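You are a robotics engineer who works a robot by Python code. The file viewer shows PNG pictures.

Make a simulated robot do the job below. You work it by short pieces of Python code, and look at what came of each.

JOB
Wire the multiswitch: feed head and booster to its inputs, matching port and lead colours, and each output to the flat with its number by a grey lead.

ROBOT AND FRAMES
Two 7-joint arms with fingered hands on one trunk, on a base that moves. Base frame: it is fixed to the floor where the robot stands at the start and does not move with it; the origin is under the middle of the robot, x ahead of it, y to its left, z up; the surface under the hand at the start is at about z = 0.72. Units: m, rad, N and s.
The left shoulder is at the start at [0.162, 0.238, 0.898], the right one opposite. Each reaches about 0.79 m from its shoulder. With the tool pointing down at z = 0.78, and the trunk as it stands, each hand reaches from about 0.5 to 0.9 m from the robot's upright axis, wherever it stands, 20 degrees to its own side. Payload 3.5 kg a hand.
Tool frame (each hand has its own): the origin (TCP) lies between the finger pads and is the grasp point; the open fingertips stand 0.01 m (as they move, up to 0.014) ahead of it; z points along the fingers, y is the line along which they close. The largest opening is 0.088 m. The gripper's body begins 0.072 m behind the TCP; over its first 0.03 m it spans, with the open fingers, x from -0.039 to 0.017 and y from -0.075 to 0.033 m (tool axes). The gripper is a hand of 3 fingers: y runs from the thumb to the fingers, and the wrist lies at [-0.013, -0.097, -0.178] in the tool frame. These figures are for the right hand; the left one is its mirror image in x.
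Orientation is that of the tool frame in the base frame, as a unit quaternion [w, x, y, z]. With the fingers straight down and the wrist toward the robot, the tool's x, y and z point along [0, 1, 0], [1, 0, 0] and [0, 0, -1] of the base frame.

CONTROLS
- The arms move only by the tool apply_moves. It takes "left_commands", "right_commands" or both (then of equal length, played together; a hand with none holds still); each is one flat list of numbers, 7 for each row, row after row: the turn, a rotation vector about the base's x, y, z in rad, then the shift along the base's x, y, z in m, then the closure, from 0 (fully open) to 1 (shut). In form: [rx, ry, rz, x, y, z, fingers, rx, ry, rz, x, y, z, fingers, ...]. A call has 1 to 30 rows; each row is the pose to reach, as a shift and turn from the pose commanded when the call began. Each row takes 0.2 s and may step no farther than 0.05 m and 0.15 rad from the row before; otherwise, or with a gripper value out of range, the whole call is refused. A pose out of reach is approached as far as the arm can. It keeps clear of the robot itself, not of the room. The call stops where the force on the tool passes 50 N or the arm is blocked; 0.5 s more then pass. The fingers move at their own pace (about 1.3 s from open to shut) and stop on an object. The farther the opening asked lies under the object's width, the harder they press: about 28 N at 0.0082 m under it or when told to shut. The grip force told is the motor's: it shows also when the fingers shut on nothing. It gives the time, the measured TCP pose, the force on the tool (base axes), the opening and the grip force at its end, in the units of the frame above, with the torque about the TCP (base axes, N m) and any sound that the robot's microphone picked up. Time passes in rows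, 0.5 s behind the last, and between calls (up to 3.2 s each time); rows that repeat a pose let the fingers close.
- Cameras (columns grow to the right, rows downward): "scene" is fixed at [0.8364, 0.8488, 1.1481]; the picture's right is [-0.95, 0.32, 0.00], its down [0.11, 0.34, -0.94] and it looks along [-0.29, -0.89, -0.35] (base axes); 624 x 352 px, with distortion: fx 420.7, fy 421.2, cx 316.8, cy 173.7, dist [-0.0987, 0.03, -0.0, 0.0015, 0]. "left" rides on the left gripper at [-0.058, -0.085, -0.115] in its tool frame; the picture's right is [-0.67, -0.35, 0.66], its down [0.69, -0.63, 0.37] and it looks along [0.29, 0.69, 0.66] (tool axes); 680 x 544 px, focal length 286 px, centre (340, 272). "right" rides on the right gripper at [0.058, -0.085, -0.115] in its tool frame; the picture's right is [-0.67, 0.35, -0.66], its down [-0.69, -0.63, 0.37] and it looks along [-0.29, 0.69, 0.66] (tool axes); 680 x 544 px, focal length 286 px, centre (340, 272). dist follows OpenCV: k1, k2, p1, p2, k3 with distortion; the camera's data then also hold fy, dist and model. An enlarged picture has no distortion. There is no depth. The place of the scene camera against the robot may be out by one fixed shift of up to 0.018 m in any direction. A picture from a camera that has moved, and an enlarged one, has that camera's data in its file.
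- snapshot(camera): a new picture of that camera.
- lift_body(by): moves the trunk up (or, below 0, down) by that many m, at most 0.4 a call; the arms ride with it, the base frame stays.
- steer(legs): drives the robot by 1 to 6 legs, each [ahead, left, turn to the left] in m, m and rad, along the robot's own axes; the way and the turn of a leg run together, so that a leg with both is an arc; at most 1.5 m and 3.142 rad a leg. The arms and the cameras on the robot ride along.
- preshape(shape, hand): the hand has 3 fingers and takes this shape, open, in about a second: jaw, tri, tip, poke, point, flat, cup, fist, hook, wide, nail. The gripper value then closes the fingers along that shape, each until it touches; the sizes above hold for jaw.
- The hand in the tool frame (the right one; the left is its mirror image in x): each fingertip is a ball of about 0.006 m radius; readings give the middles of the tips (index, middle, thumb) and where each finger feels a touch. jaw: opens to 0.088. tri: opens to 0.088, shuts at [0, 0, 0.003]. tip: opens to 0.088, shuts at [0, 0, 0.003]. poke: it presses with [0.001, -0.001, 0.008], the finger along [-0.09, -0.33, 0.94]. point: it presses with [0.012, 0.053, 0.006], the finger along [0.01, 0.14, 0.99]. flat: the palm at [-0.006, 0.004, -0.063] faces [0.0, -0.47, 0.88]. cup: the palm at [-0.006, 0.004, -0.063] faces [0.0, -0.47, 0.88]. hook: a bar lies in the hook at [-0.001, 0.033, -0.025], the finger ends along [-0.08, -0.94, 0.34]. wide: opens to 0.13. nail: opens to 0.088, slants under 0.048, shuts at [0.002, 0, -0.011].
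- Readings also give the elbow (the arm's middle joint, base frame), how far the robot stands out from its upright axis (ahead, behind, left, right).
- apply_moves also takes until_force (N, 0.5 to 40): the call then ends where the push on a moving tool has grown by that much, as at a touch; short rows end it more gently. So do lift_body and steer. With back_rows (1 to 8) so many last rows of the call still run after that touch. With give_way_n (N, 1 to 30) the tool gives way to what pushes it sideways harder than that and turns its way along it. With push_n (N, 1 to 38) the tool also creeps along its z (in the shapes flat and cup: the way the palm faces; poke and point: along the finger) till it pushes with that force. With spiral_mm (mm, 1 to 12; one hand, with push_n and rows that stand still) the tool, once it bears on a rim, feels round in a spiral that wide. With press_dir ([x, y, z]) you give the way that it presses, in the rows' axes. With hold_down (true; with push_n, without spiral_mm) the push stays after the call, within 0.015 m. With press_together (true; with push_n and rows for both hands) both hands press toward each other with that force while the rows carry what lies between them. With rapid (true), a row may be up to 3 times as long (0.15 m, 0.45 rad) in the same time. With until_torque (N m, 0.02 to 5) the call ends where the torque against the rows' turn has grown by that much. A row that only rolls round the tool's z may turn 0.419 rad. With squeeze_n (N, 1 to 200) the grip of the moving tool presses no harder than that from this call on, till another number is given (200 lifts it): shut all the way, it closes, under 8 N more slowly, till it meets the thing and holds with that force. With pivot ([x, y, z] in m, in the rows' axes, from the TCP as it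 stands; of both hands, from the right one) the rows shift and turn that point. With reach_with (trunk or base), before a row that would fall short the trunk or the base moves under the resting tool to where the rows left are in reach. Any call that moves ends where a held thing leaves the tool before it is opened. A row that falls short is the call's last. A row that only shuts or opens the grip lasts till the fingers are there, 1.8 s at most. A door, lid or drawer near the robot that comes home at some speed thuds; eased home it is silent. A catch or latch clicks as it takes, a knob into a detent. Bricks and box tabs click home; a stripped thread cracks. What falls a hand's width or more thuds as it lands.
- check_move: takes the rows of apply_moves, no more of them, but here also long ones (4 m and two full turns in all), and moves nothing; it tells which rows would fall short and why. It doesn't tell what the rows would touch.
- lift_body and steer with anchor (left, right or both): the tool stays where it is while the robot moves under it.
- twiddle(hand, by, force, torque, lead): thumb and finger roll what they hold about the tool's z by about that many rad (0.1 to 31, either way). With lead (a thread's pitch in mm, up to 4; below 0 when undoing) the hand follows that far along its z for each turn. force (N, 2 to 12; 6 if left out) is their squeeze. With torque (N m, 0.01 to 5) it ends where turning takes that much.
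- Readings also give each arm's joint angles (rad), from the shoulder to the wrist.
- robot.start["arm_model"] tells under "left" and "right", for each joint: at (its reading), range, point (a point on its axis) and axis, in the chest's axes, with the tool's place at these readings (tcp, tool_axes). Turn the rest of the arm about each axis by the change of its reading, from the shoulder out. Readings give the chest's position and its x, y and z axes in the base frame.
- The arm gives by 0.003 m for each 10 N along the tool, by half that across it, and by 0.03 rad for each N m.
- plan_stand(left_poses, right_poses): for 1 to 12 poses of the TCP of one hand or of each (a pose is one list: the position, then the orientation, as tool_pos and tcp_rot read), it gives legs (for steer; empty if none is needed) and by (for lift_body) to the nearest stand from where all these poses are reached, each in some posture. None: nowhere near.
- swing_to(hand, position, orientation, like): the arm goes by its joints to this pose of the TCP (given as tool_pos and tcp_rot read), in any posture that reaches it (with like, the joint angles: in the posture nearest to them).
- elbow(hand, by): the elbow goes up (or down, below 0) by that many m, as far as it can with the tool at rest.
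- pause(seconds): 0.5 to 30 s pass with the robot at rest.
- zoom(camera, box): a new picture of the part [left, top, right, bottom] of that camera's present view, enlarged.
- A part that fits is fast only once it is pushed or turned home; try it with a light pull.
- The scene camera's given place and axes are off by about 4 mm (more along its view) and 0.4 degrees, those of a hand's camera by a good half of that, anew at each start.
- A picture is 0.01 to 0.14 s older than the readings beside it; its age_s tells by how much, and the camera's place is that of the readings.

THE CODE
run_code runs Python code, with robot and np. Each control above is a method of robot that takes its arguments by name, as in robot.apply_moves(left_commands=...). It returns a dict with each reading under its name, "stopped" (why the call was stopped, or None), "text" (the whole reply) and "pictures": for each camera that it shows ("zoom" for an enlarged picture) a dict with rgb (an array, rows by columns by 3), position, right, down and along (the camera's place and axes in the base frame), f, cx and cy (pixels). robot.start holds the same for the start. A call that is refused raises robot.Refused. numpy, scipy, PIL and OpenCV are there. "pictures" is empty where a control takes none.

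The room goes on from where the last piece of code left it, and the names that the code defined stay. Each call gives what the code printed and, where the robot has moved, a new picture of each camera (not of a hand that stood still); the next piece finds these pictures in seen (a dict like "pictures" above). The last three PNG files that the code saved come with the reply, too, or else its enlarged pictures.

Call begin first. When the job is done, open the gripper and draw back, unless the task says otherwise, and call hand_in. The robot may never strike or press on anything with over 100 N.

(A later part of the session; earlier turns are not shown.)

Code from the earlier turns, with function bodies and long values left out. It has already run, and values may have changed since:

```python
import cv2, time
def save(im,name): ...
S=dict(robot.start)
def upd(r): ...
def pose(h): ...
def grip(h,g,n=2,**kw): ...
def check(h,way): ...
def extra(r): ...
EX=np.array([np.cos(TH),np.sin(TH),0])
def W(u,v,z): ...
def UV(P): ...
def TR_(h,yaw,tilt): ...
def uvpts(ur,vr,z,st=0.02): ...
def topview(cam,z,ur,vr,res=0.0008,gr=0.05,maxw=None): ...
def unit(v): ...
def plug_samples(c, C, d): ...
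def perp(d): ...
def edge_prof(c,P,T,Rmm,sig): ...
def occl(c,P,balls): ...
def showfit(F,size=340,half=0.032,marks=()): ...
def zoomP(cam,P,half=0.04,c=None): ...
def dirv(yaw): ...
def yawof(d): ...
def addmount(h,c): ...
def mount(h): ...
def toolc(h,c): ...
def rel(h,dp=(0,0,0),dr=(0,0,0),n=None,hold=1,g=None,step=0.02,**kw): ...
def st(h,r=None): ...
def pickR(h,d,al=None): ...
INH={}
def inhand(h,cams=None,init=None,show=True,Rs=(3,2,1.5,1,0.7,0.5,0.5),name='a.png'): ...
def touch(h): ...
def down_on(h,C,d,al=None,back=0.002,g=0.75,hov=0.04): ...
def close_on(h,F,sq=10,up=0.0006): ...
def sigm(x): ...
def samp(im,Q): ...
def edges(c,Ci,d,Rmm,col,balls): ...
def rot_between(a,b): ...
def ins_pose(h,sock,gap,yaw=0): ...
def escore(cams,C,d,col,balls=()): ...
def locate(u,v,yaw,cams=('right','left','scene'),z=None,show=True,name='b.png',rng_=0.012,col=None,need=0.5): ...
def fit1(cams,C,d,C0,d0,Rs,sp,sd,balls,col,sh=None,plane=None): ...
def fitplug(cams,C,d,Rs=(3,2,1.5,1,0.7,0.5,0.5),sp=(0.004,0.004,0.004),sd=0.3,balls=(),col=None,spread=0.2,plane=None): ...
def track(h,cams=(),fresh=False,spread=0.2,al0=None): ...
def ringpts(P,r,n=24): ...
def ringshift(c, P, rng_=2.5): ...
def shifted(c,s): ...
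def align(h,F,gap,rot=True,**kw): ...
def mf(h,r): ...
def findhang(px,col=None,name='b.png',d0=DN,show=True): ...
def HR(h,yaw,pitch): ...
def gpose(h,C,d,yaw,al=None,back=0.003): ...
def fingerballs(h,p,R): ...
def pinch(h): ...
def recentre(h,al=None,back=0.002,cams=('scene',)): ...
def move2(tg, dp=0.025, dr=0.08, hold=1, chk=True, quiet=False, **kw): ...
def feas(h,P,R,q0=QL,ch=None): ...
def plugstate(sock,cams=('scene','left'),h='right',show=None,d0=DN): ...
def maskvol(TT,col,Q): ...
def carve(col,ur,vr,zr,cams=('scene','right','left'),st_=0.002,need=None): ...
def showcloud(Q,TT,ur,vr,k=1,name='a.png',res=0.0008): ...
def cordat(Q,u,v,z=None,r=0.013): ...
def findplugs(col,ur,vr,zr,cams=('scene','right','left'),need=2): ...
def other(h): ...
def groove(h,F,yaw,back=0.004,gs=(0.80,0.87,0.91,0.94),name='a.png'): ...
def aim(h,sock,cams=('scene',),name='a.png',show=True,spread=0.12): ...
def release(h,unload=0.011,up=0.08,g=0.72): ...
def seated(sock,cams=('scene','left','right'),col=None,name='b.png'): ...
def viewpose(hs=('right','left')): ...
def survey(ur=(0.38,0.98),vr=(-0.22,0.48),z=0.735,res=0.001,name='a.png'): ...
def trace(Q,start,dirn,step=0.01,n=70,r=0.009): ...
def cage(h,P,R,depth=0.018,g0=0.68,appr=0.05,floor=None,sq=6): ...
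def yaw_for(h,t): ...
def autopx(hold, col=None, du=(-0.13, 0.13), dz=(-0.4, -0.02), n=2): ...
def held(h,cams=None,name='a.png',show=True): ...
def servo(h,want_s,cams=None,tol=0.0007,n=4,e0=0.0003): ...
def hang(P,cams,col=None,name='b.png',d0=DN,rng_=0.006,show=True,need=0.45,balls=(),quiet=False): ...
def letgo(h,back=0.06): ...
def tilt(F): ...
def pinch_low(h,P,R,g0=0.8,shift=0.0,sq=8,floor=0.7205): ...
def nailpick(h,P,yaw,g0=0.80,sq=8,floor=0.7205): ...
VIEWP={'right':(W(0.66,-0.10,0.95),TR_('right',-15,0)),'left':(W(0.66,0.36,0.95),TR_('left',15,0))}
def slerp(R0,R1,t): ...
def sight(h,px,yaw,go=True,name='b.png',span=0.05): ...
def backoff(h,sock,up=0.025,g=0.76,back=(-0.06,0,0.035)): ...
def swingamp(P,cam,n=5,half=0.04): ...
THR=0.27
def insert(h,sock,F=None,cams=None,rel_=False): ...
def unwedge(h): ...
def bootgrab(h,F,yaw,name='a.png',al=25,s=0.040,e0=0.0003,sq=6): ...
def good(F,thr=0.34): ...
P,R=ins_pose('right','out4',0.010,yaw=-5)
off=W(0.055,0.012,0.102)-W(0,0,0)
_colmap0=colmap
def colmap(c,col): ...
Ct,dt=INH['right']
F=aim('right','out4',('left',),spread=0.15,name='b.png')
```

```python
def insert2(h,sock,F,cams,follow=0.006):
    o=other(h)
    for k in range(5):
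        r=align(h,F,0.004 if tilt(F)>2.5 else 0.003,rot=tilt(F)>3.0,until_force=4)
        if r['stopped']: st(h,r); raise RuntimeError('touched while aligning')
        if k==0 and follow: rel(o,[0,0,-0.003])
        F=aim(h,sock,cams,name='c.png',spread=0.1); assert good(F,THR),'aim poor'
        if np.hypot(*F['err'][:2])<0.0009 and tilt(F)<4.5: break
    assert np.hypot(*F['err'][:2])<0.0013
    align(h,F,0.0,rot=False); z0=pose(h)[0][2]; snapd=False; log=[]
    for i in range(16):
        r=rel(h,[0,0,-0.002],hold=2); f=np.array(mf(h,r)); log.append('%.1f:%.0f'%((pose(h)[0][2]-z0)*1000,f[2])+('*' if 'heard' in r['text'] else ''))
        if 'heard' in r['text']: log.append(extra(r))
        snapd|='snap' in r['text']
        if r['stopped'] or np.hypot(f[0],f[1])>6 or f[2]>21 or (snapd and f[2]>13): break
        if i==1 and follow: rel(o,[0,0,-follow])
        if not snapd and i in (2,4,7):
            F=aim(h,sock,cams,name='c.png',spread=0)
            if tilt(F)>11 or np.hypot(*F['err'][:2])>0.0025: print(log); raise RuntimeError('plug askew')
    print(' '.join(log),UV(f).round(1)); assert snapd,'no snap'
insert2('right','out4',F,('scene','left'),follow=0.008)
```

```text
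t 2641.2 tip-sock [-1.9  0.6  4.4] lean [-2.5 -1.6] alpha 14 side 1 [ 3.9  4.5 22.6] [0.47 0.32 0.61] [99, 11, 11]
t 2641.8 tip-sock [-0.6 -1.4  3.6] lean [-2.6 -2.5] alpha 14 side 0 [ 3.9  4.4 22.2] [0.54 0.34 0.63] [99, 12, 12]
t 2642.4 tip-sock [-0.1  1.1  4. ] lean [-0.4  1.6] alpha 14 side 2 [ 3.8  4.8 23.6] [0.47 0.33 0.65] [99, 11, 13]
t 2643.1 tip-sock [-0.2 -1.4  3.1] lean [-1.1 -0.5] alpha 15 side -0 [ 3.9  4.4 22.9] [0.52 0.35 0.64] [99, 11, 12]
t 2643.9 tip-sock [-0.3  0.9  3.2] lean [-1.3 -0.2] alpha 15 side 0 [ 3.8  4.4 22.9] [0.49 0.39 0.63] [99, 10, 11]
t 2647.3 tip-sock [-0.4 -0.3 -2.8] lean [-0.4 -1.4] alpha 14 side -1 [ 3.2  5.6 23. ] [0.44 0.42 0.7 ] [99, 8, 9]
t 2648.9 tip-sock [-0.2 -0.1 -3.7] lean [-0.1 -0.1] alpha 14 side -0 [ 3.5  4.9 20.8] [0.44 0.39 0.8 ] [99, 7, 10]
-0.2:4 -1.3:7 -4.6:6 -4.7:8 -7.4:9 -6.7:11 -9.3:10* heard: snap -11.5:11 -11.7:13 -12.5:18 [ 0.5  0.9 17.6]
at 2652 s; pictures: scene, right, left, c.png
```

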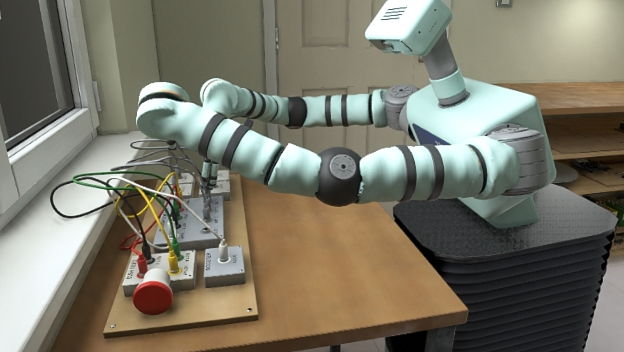

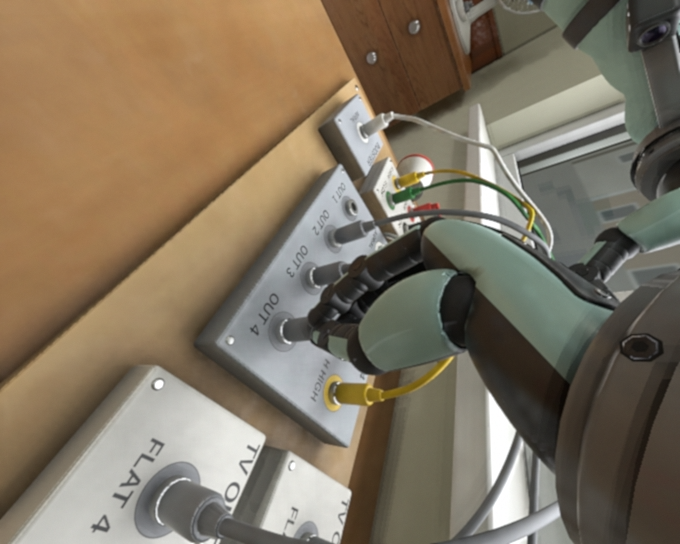

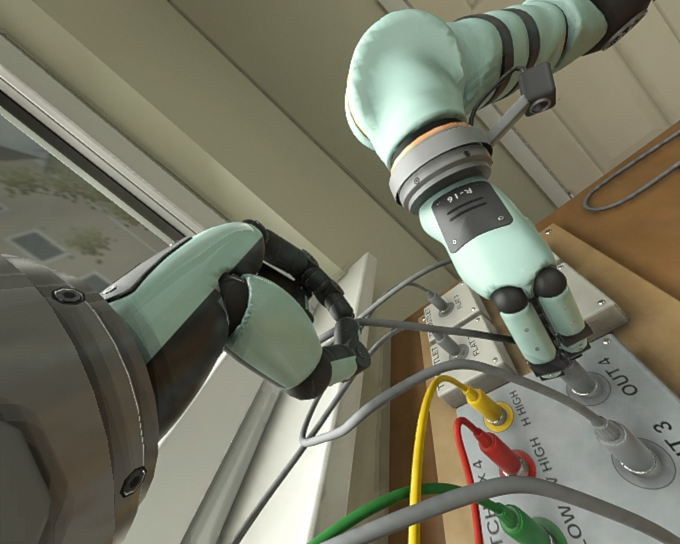

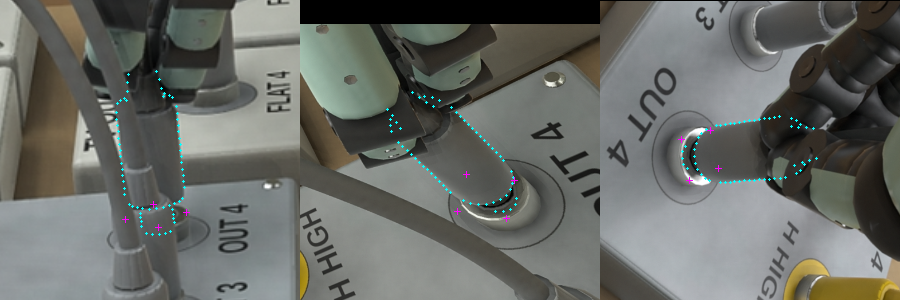

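```python
rel('left',W(0.0,-0.012,-0.014)-W(0,0,0),step=0.008)
release('right',up=0.015,g=0.76)
r=rel('right',W(-0.06,0,0.04)-W(0,0,0),step=0.012,until_force=4); st('right',r)
seated('out4',cams=('left','right'),name='c.png')
grip('left',0.55,3,squeeze_n=200); p,R_=pose('left'); rel('left',-R_[:,2]*0.04+[0,0,0.035],step=0.015)
move2({'left':[(W(0.76,0.22,1.0),HR('left',10,15))]},dp=0.03,quiet=True)
viewpose()
survey((0.39,0.90),(-0.22,0.25),0.728,res=0.0008)
```

```text
right [0.7835 0.0572 0.8113] F [-0.2, 0.2, 0.4] T [-0.02, -0.01, 0.0] w 0.0233 ff 0.0 tips [0.0062, 0.0167, 0.0026] [0.0002, -0.0177, 0.0015]  
right [0.7252 0.0573 0.8496] F [-0.2, 0.1, 0.0] T [0.02, 0.0, -0.02] w 0.0233 ff 0.0 tips [0.0062, 0.0167, 0.0026] [0.0002, -0.0177, 0.0015]  
hang [0.7855 0.0627 0.7745] lean [-0.1 -1.6] [0.39 0.53]
out4 gap 0.3
at 2680 s; pictures: scene, right, left, c.png, a.png
```

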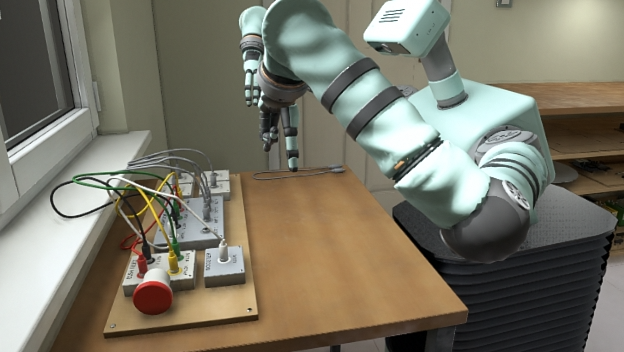

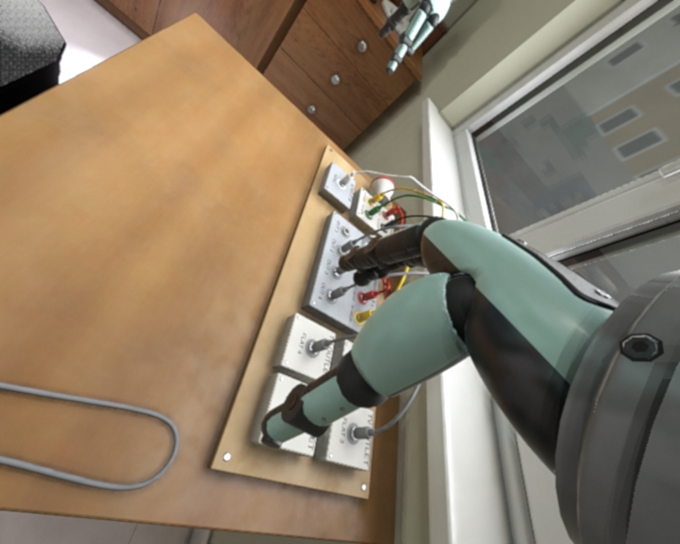

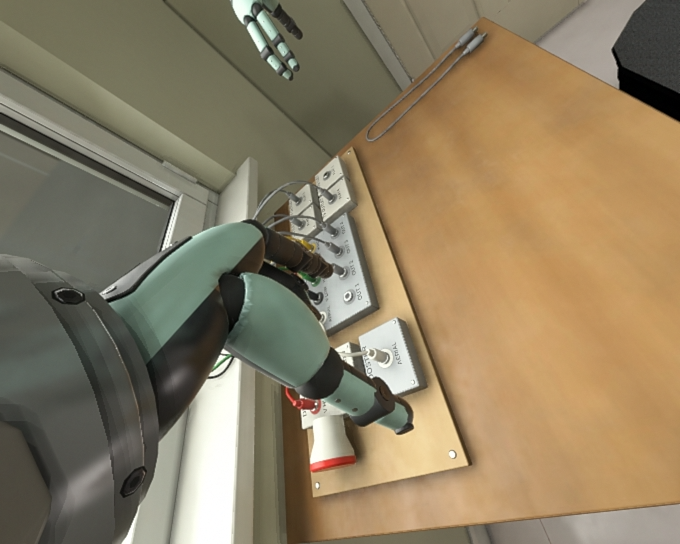

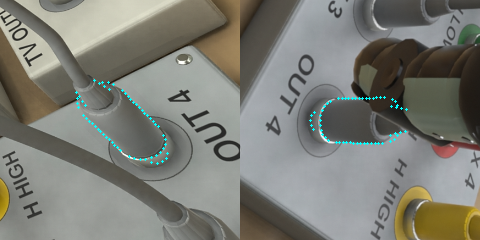

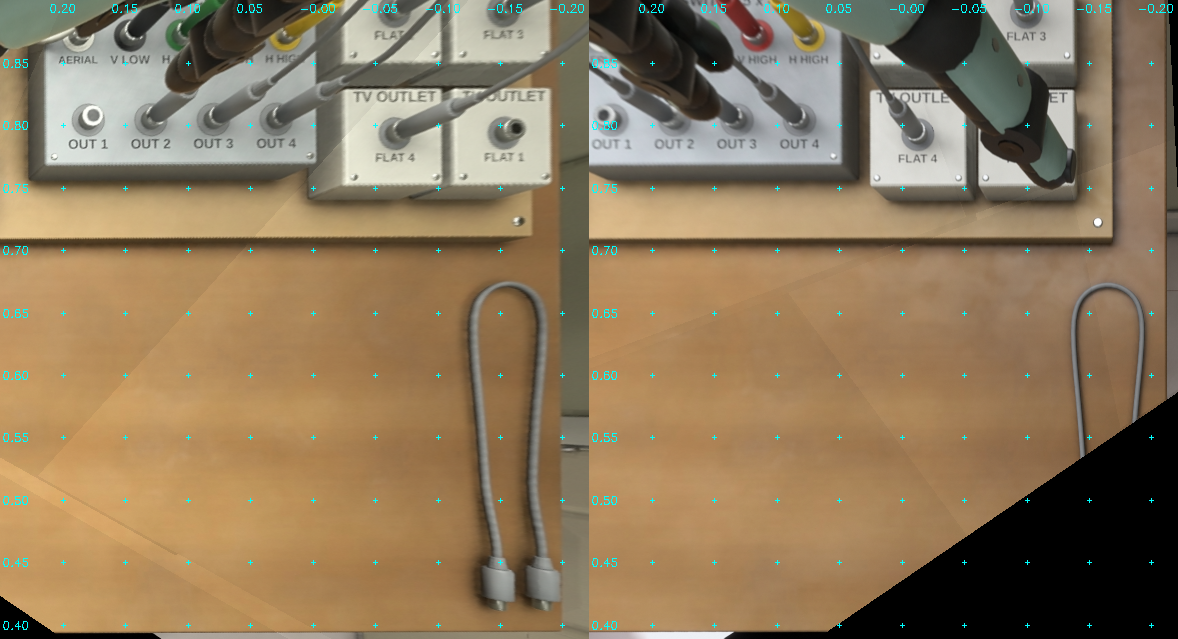

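```python
COL='grey'
ur,vr=(0.55,0.66),(-0.16,-0.11)
Q,TT=carve('grey',ur,vr,(0.721,0.74),st_=0.0015)
P,t=cordat(Q,0.595,-0.138,0.724,r=0.012); yw=yaw_for('left',t); print(yw)
move2({'right':[(W(0.58,-0.38,0.97),VIEWP['right'][1])]},dp=0.04,quiet=True)
Rg=TR_('left',yw,0)
move2({'left':[(W(0.62,-0.02,0.84),Rg)]},dp=0.04)
print(check('left',[(np.array([P[0],P[1],0.776]),Rg),(np.array([P[0],P[1],0.71]),Rg)]))
```

```text
cord [ 0.5952 -0.1391  0.7232] [ 1.    0.09 -0.  ] 229
5.182932141400812
left [ 0.6217 -0.0185  0.8389] err 0.0026 0.4 F [-0.7, 0.0, -0.2] q [ 1.91  0.37 -0.79  1.52 -2.27  1.7   2.61]
every row is in reach
left fingertips at the last pose, as now bent (base frame): [[0.575, -0.252, 0.709], [0.583, -0.2, 0.751], [0.577, -0.153, 0.71]]
at 2685 s; pictures: scene, right, left, 4548_zoom.png, 4550_zoom.png, 4552_zoom.png
```

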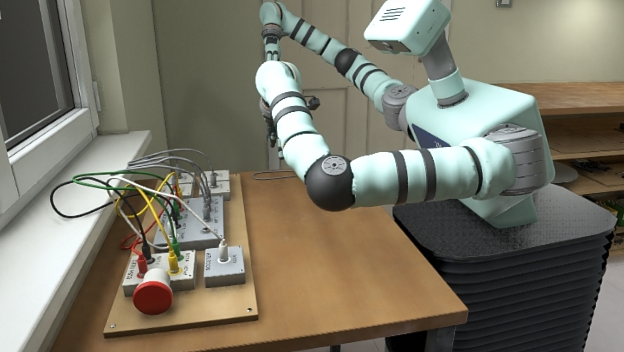

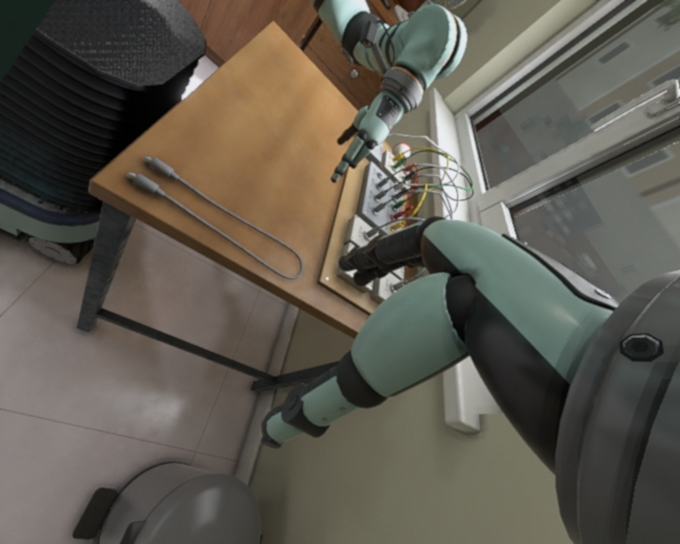

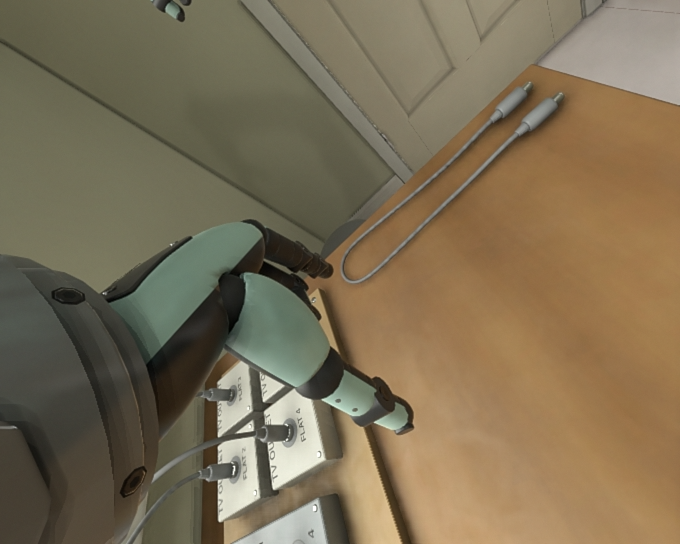

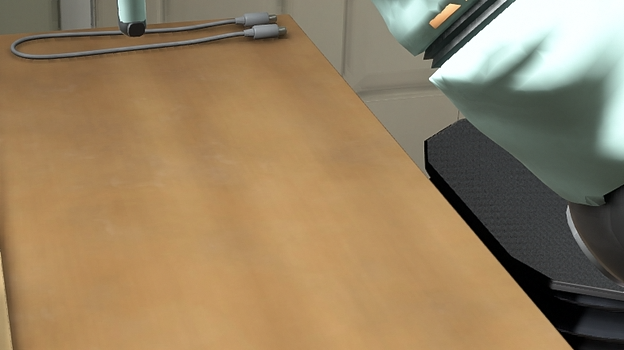

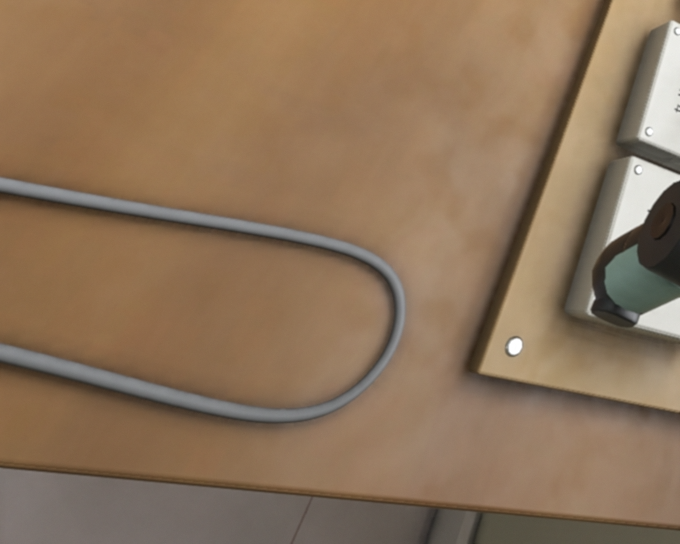

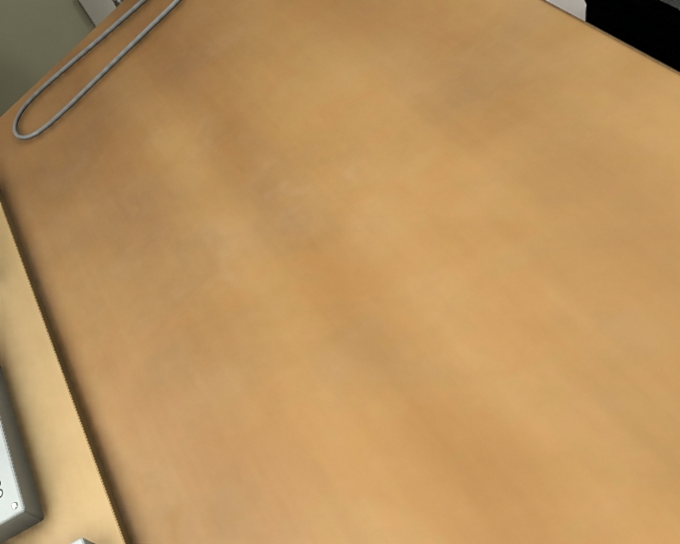

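```python
nailpick('left',P,yw)
move2({'left':[(W(0.63,-0.07,0.755),Rg),(W(0.64,-0.02,0.80),HR('left',0,5))]},dp=0.008)
save(zoomP('right',W(0.56,-0.1,0.75),0.15)['rgb'],'a.png')
```

```text
down [ 0.5983 -0.1383  0.7159] True
left [ 0.5988 -0.139   0.7309] F [-0.9, -0.5, -0.5] T [0.02, -0.01, -0.01] w 0.0 ff 8.2 tips [-0.0034, 0.0039, -0.0101] [-0.0019, -0.0082, -0.0108]  
left [ 0.639  -0.0197  0.7998] err 0.0011 0.5 F [-0.6, 0.3, 0.5] q [ 1.79  0.37 -0.78  1.48 -2.2   1.56  2.47]
at 2700 s; pictures: scene, left, a.png
```

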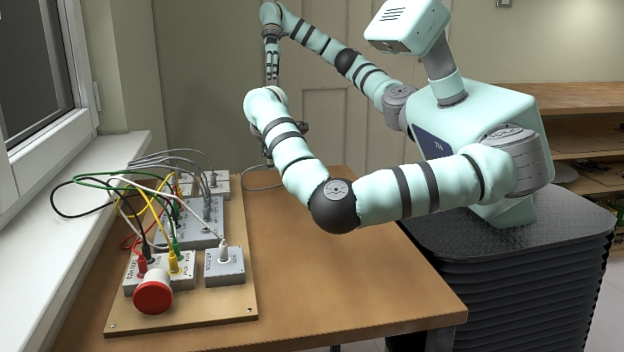

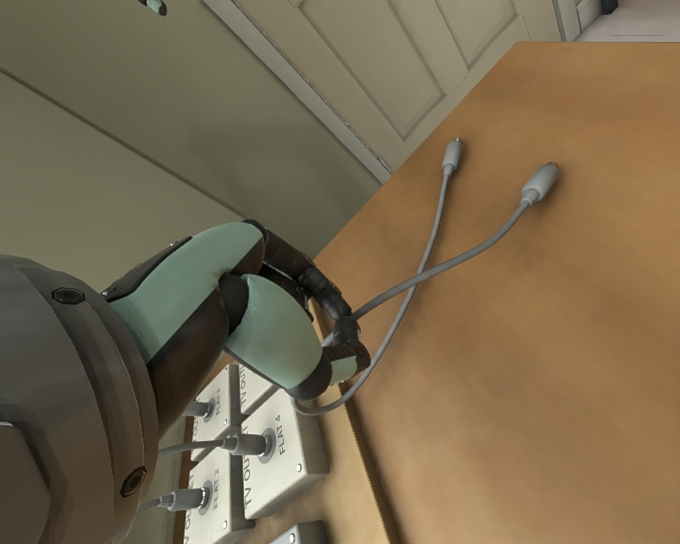

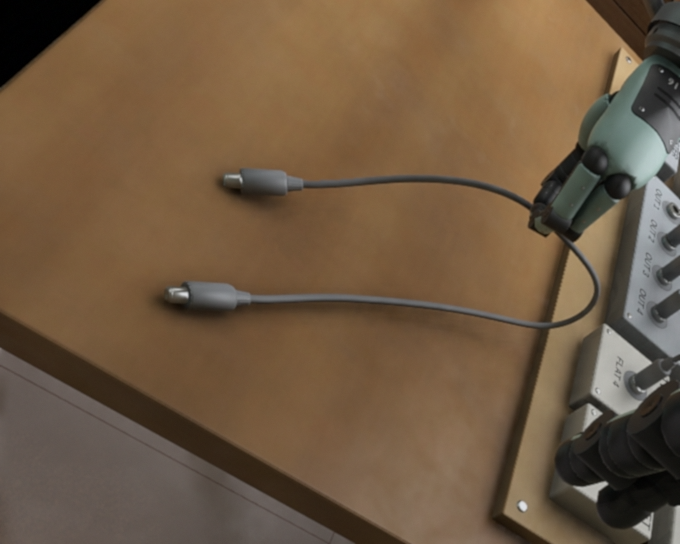

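```python
move2({'left':[(W(0.61,0.0,0.88),HR('left',-5,15)),(W(0.59,0.02,0.99),HR('left',-10,30)),(W(0.61,0.08,1.09),HR('left',-14,42)),(W(0.65,0.17,1.115),HR('left',-25,42))]},dp=0.011,dr=0.06)
move2({'right':[(W(0.62,-0.05,0.92),TR_('right',15,15))]},dp=0.04,quiet=True)
upd(robot.pause(seconds=20))
o=autopx('left',dz=(-0.40,-0.22),du=(-0.07,0.07),n=2)
F=sight('right',o[0][0],15)
F=bootgrab('right',F,15,s=0.039)
```

```text
left [0.6509 0.1689 1.1145] err 0.0015 0.2 F [1.0, -0.5, -0.4] q [ 2.06  0.66 -0.26  1.   -1.55  2.07  1.76]
[([258.0, 190.0], 0.99), ([258.0, 178.0], 0.42)]
hang [0.6796 0.1635 0.8173] lean [-0.7 -1.3] [0.49 0.47]
  off [-0.1 -0.2 -1.2] [0.54 0.48];
  off [-0.3  1.4 -0.8] [0.49 0.46];  off [ 0.8 -1.5 -1.7] [0.48 0.41];  off [-0.8 -0.6  0.7] [0.51 0.48];
hang [0.681  0.1677 0.8176] lean [ 4.3 -3.7] [0.5  0.55]
held alpha 21 side -4 boot xy [-0.5  4.6] s 39.6 tips [ 6.  8. -8.  7.  0. -6.] 6.4
grasp ok True
at 2757 s; pictures: scene, right, left, b.png, a.png
```

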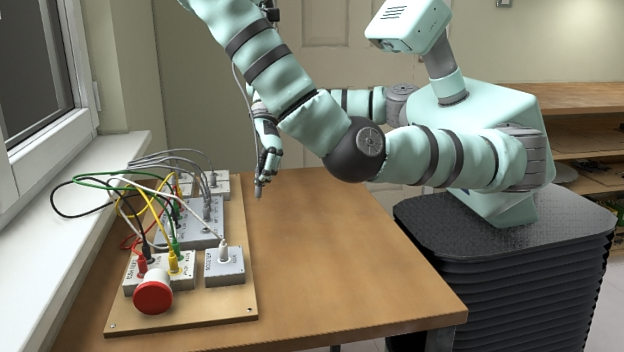

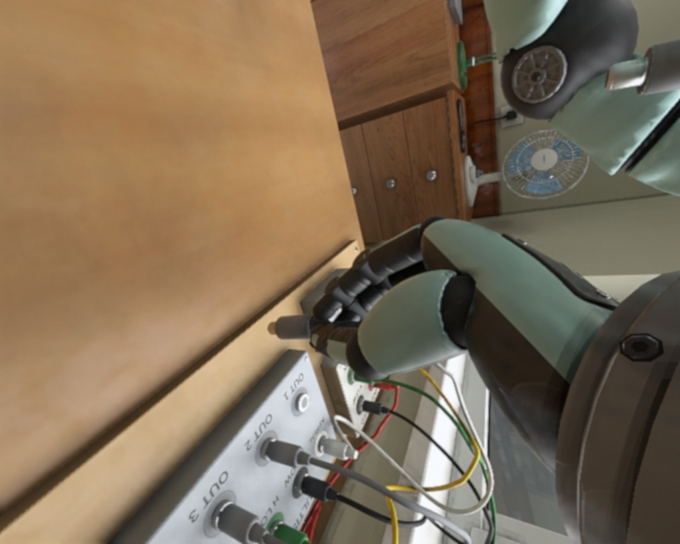

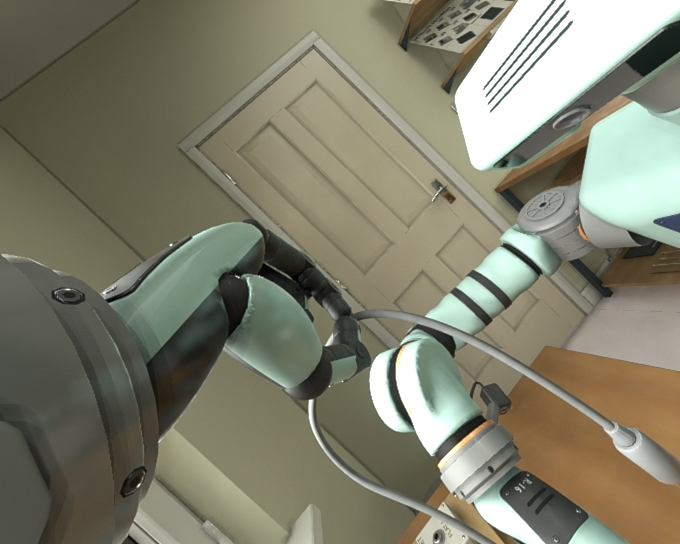

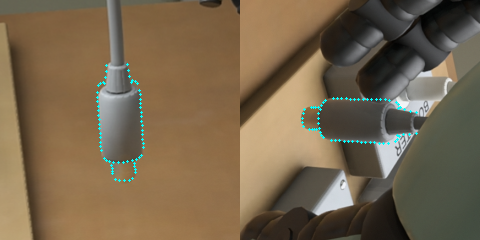

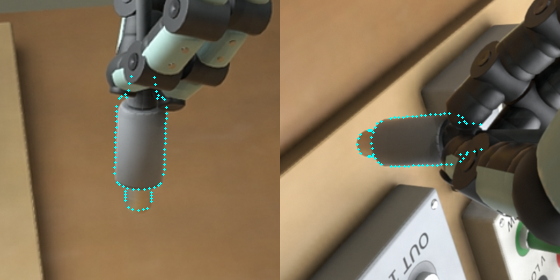

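```python
pr,Rr=pose('right')
P,R=ins_pose('right','out1',0.022,yaw=-5)
move2({'right':[(pr+[0,0,0.008],Rr),(W(0.73,0.19,0.845),slerp(Rr,R,0.6)),(P+[0,0,0.01],R),(P,R)],
       'left':[(W(0.66,0.26,1.09),HR('left',-15,30)),(W(0.70,0.32,1.05),HR('left',0,15)),(W(0.735,0.345,1.015),TR_('left',15,5)),(W(0.74,0.345,0.995),TR_('left',15,5))]},dp=0.018,dr=0.07)
upd(robot.pause(seconds=0.5))
F=aim('right','out1',('scene','left'),spread=0.2); st('right'); print(S['right_fingertips'])
```

```text
right [0.7841 0.1977 0.8241] err 0.0027 0.3 F [-0.1, -0.2, 0.0] q [ 1.92  0.64 -0.96  1.34 -2.07  1.27  2.29]
left [0.7395 0.3434 0.9938] err 0.0021 0.1 F [0.8, -0.4, -0.5] q [ 2.03  1.12 -0.65  1.22 -2.04  2.14  1.8 ]
t 2762.8 tip-sock [-1.  -6.2 20. ] lean [-0.2 -8.1] alpha 21 side -11 [ 6.7 -0.9 20.9] [0.43 0.55 0.55] [99, 20, 16]
right [0.7841 0.1978 0.8242] F [0.1, 0.0, -0.3] T [-0.01, -0.02, -0.05] w 0.0061 ff 3.1 tips [0.0071, 0.0068, 0.0025] [-0.0002, -0.0058, 0.0023] 
[[0.0071, 0.0068, 0.0025], [-0.0071, 0.0075, 0.0035], [-0.0002, -0.0058, 0.0023]]
at 2763 s; pictures: scene, right, left, a.png
```

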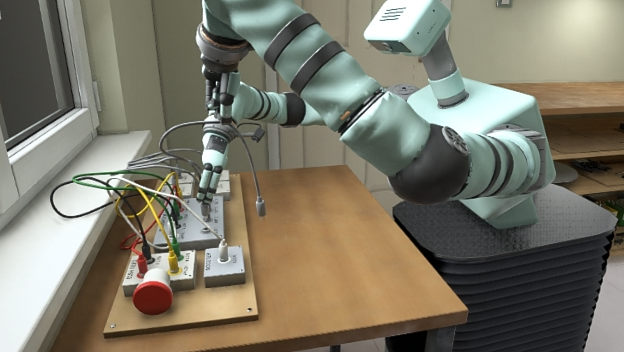

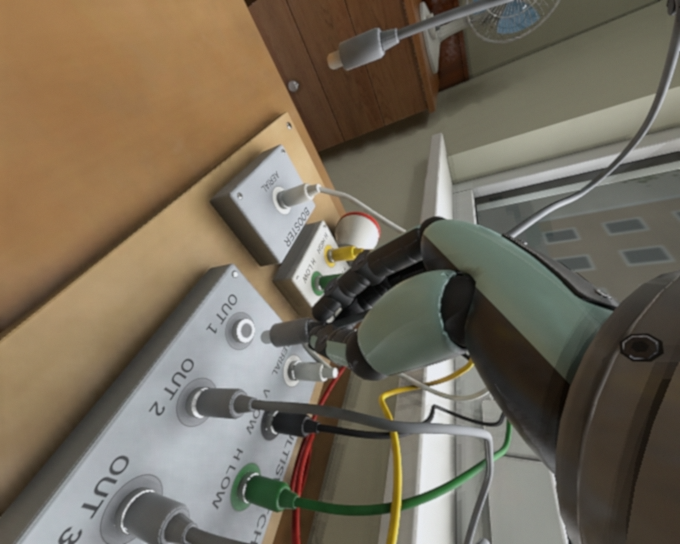

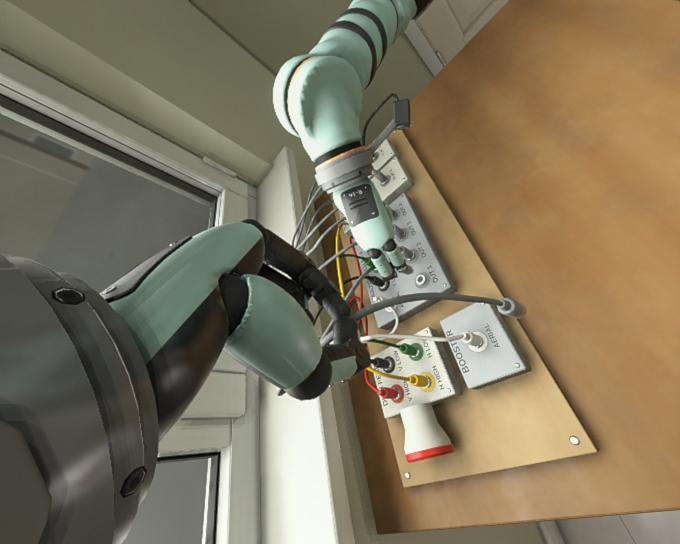

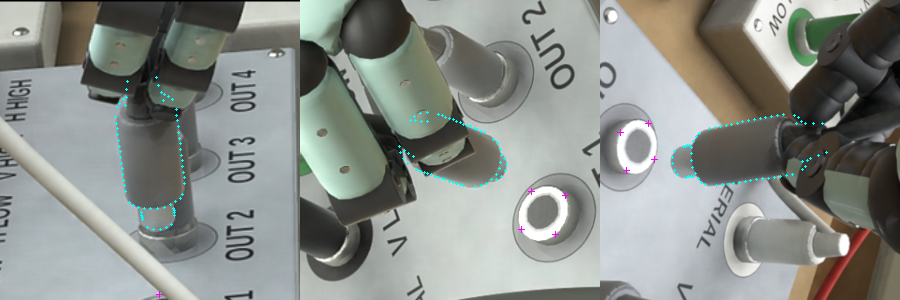

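```python
insert2('right','out1',F,('scene','left'),follow=0.008)
```

```text
t 2767.6 tip-sock [0.2 0.4 4.1] lean [ 0.9 -0.1] alpha 20 side -12 [ 6.5 -0.8 21.3] [0.36 0.51 0.64] [99, 15, 9]
t 2771.4 tip-sock [ 0.2  1.2 -1.8] lean [2.2 0.6] alpha 19 side -11 [ 5.6  0.4 20.2] [0.45 0.5  0.65] [99, 9, 8]
t 2773.0 tip-sock [ 0.2  1.9 -2.4] lean [2.9 1. ] alpha 18 side -11 [ 5.8  0.1 18.5] [0.41 0.42 0.69] [99, 8, 10]
-0.2:2 -2.4:4 -2.2:5 -3.7:7 -4.9:8 -7.1:10 -6.8:11 -11.7:9* heard: snap -12.2:11 -12.5:14 [ 0.7  0.  13.9]
at 2777 s; pictures: scene, right, left, c.png
```

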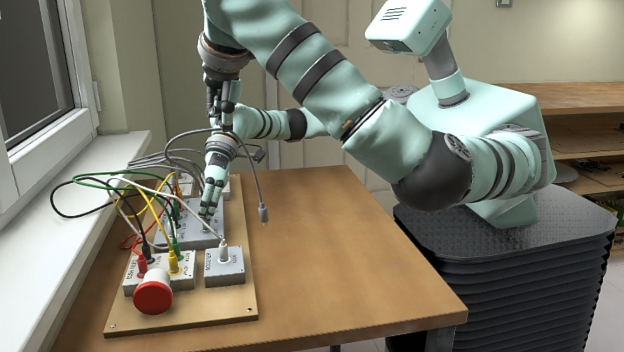

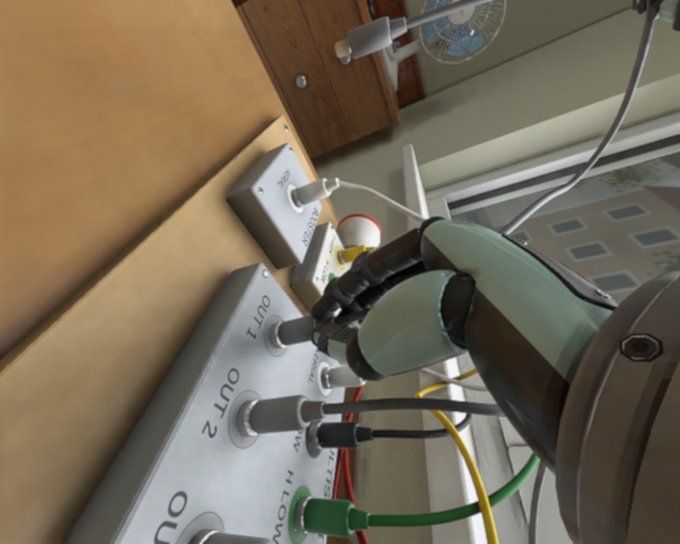

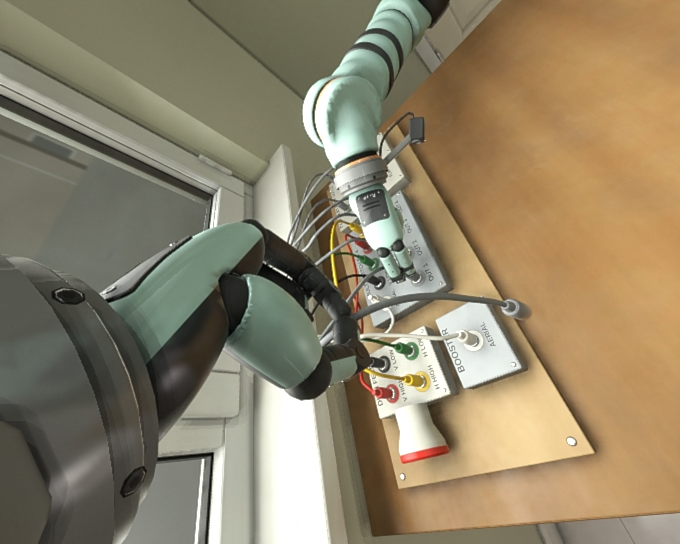

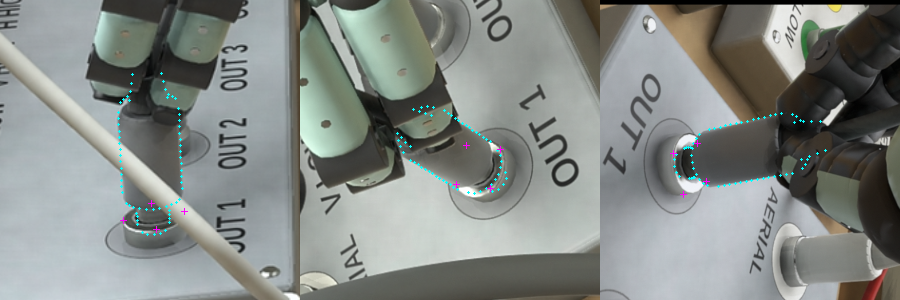

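```python
backoff('right','out1',up=0.02)
move2({'right':[(W(0.66,0.10,0.88),TR_('right',0,25)),(W(0.60,-0.08,0.89),TR_('right',0,25))]},dp=0.03,quiet=True)
move2({'left':[(W(0.73,0.20,0.99),HR('left',10,20)),(W(0.735,0.06,0.96),HR('left',10,32))]},dp=0.015,dr=0.06)
upd(robot.pause(seconds=12))
o=autopx('left',dz=(-0.19,-0.08),du=(-0.09,0.09),n=2)
save(zoomP('scene',W(0.72,0.06,0.86),0.12)['rgb'],'a.png')
```

```text
right [0.785  0.1962 0.8107] F [-0.4, -0.6, -0.4] T [-0.01, 0.01, -0.01] w 0.0213 ff 0.1 tips [0.007, 0.0164, 0.003] [0.0, -0.0178, 0.0023]  
right [0.7233 0.1958 0.8462] F [0.2, 0.2, 0.5] T [0.0, 0.02, 0.0] w 0.0213 ff 0.0 tips [0.007, 0.0164, 0.003] [0.0, -0.0178, 0.0023]  
hang [0.7855 0.2008 0.7739] lean [ 1.4 -0. ] [0.32 0.45 0.53]
out1 gap -0.4
left [0.7337 0.0623 0.9607] err 0.0028 0.1 F [0.0, 0.2, 0.0] q [ 1.76  0.48 -0.31  1.4  -2.09  1.5   2.36]
[([257.0, 174.0], 0.75), ([190.0, 196.0], 0.65)]
at 2804 s; pictures: scene, right, left, c.png, a.png
```

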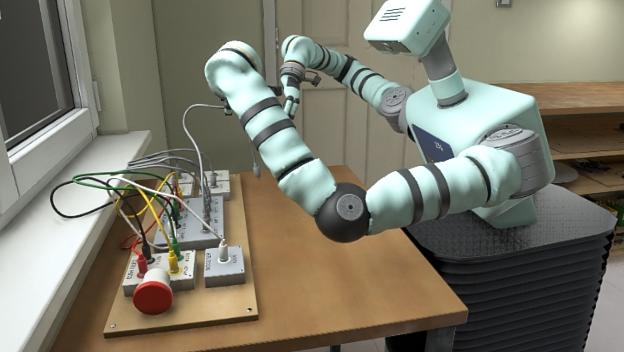

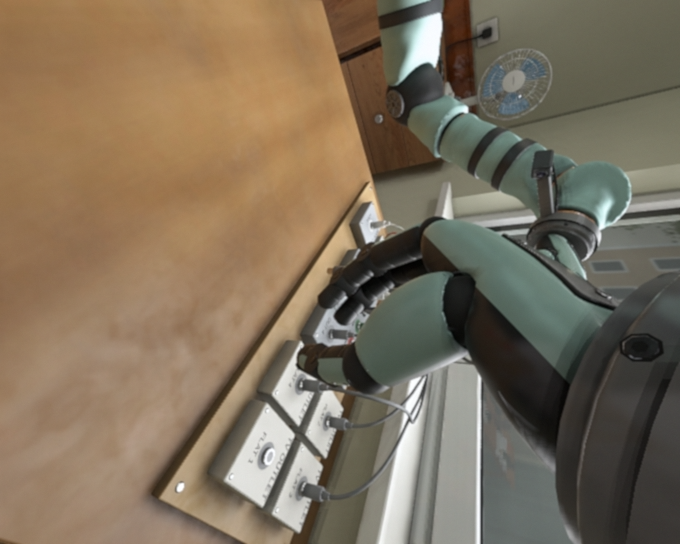

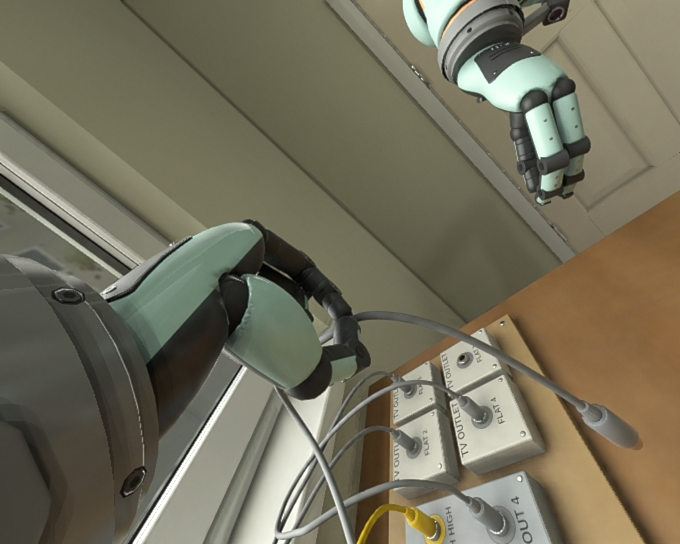

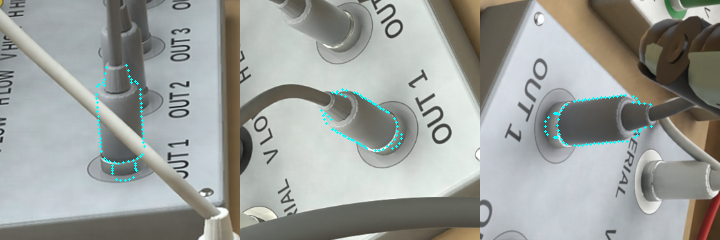

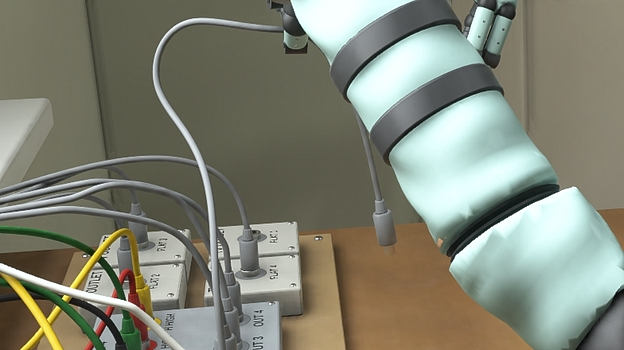

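```python
move2({'left':[(W(0.735,0.06,0.96),HR('left',10,20))]},dp=0.01,dr=0.03,quiet=True)
upd(robot.pause(seconds=10))
o=autopx('left',dz=(-0.19,-0.10),du=(-0.09,0.09),n=2)
F=sight('right',np.array([257.,172.]),0,span=0.035)
F=bootgrab('right',F,0,s=0.039,e0=0.001)
```

```text
[([257.0, 173.0], 0.7), ([227.0, 178.0], 0.48)]
hang [0.6764 0.0599 0.8205] lean [-8.2  1. ] [0.33 0.42 0.36]
  off [-2.6  0.   0.1] [0.43 0.35 0.1 ];  off [ 0.5 -0.9 -1.6] [0.42 0.37 0.06];
  off [-0.2 -3.5 -1.4] [0.44 0.35 0.07];  off [0.1 1.3 0.4] [0.42 0.36 0.01];  off [ 0.4  1.7 -0.7] [0.42 0.34 0.03];
hang [0.6813 0.0621 0.8178] lean [-3.3  0.4] [0.42 0.4  0.09]
held alpha 23 side 0 boot xy [-2.   4.3] s 41.5 tips [ 8.  5. -8.  8.  1. -4.] 5.9
grasp ok True
at 2837 s; pictures: scene, right, left, b.png, a.png
```

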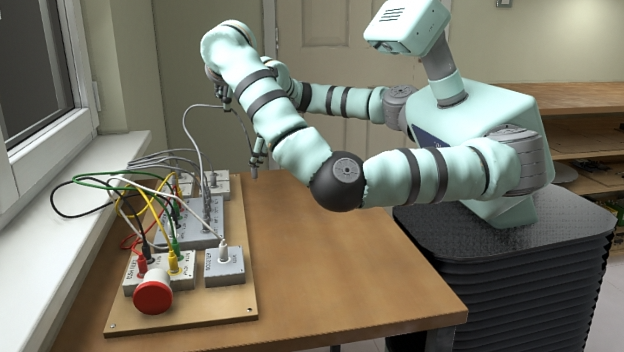

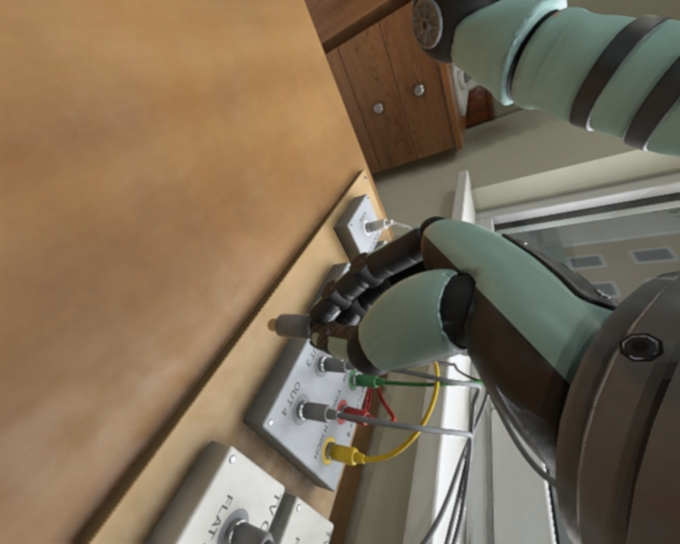

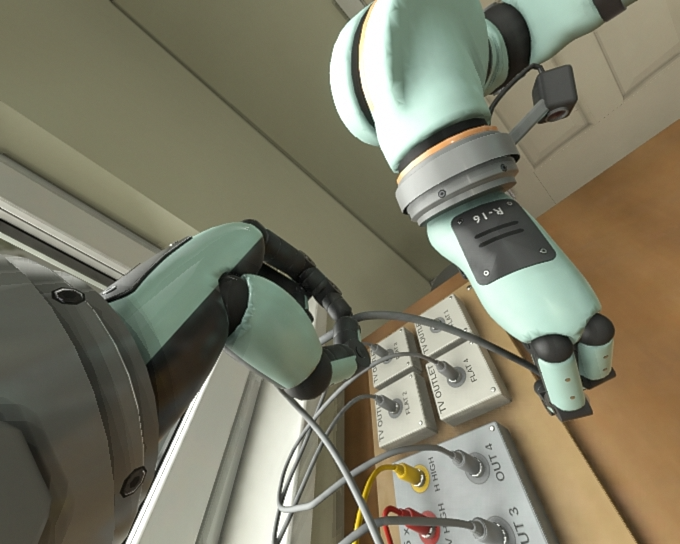

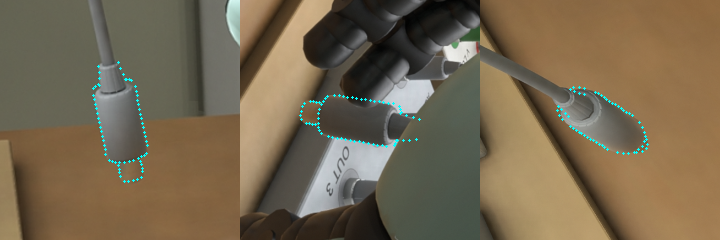

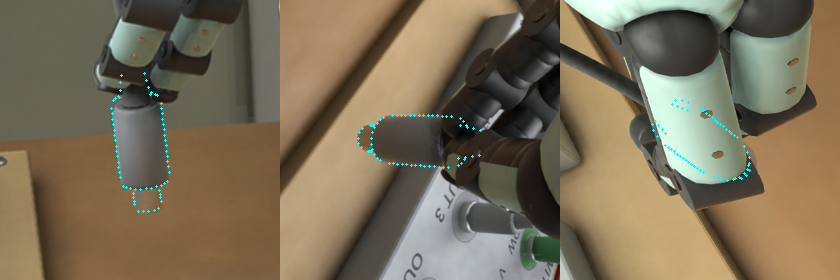

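```python
P,R=ins_pose('right','flat1',0.011,yaw=-5)
pr,Rr=pose('right')
move2({'right':[(W(0.70,-0.03,0.845),slerp(Rr,R,0.5)),(W(0.735,-0.10,0.83),R),(P+[0,0,0.008],R),(P,R)],
       'left':[(W(0.755,-0.005,0.955),HR('left',20,25)),(W(0.785,-0.045,0.93),HR('left',30,30)),(W(0.822,-0.048,0.92),HR('left',32,32)),(W(0.824,-0.048,0.91),HR('left',32,32))]},dp=0.012,dr=0.06)
upd(robot.pause(seconds=0.5)); COL='greyd'
F=aim('right','flat1',('scene','left'),spread=0.2); st('right'); st('left'); print(S['right_fingertips'])
```

```text
right [ 0.7702 -0.1087  0.8168] err 0.0021 0.2 F [-0.5, 0.6, -0.3] q [ 1.54  1.33 -0.71  1.59 -1.7   1.36  1.74]
left [ 0.8247 -0.0494  0.9096] err 0.0016 0.3 F [-0.2, 0.0, -0.7] q [ 1.9   0.2  -0.44  0.98 -2.44  1.08  2.69]
t 2842.5 tip-sock [ 2.6 -4.8 10.5] lean [ 5.3 -4.5] alpha 17 side -4 [ 4.4  2.7 23. ] [0.2  0.45 0.54] [99, 13, 12]
right [ 0.7703 -0.1087  0.8167] F [0.1, 0.2, 0.4] T [0.0, -0.02, 0.02] w 0.003 ff 4.8 tips [0.0076, 0.0046, 0.0021] [0.0009, -0.0051, 0.0022] 
left [ 0.8246 -0.0495  0.9096] F [0.0, -0.6, 0.5] T [-0.01, -0.01, 0.01] w 0.0 ff 8.2 tips [-0.0034, 0.0039, -0.0101] [-0.0019, -0.0082, -0.0108] 
[[0.0076, 0.0046, 0.0021], [-0.008, 0.008, 0.0028], [0.0009, -0.0051, 0.0022]]
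at 2843 s; pictures: scene, right, left, a.png
```

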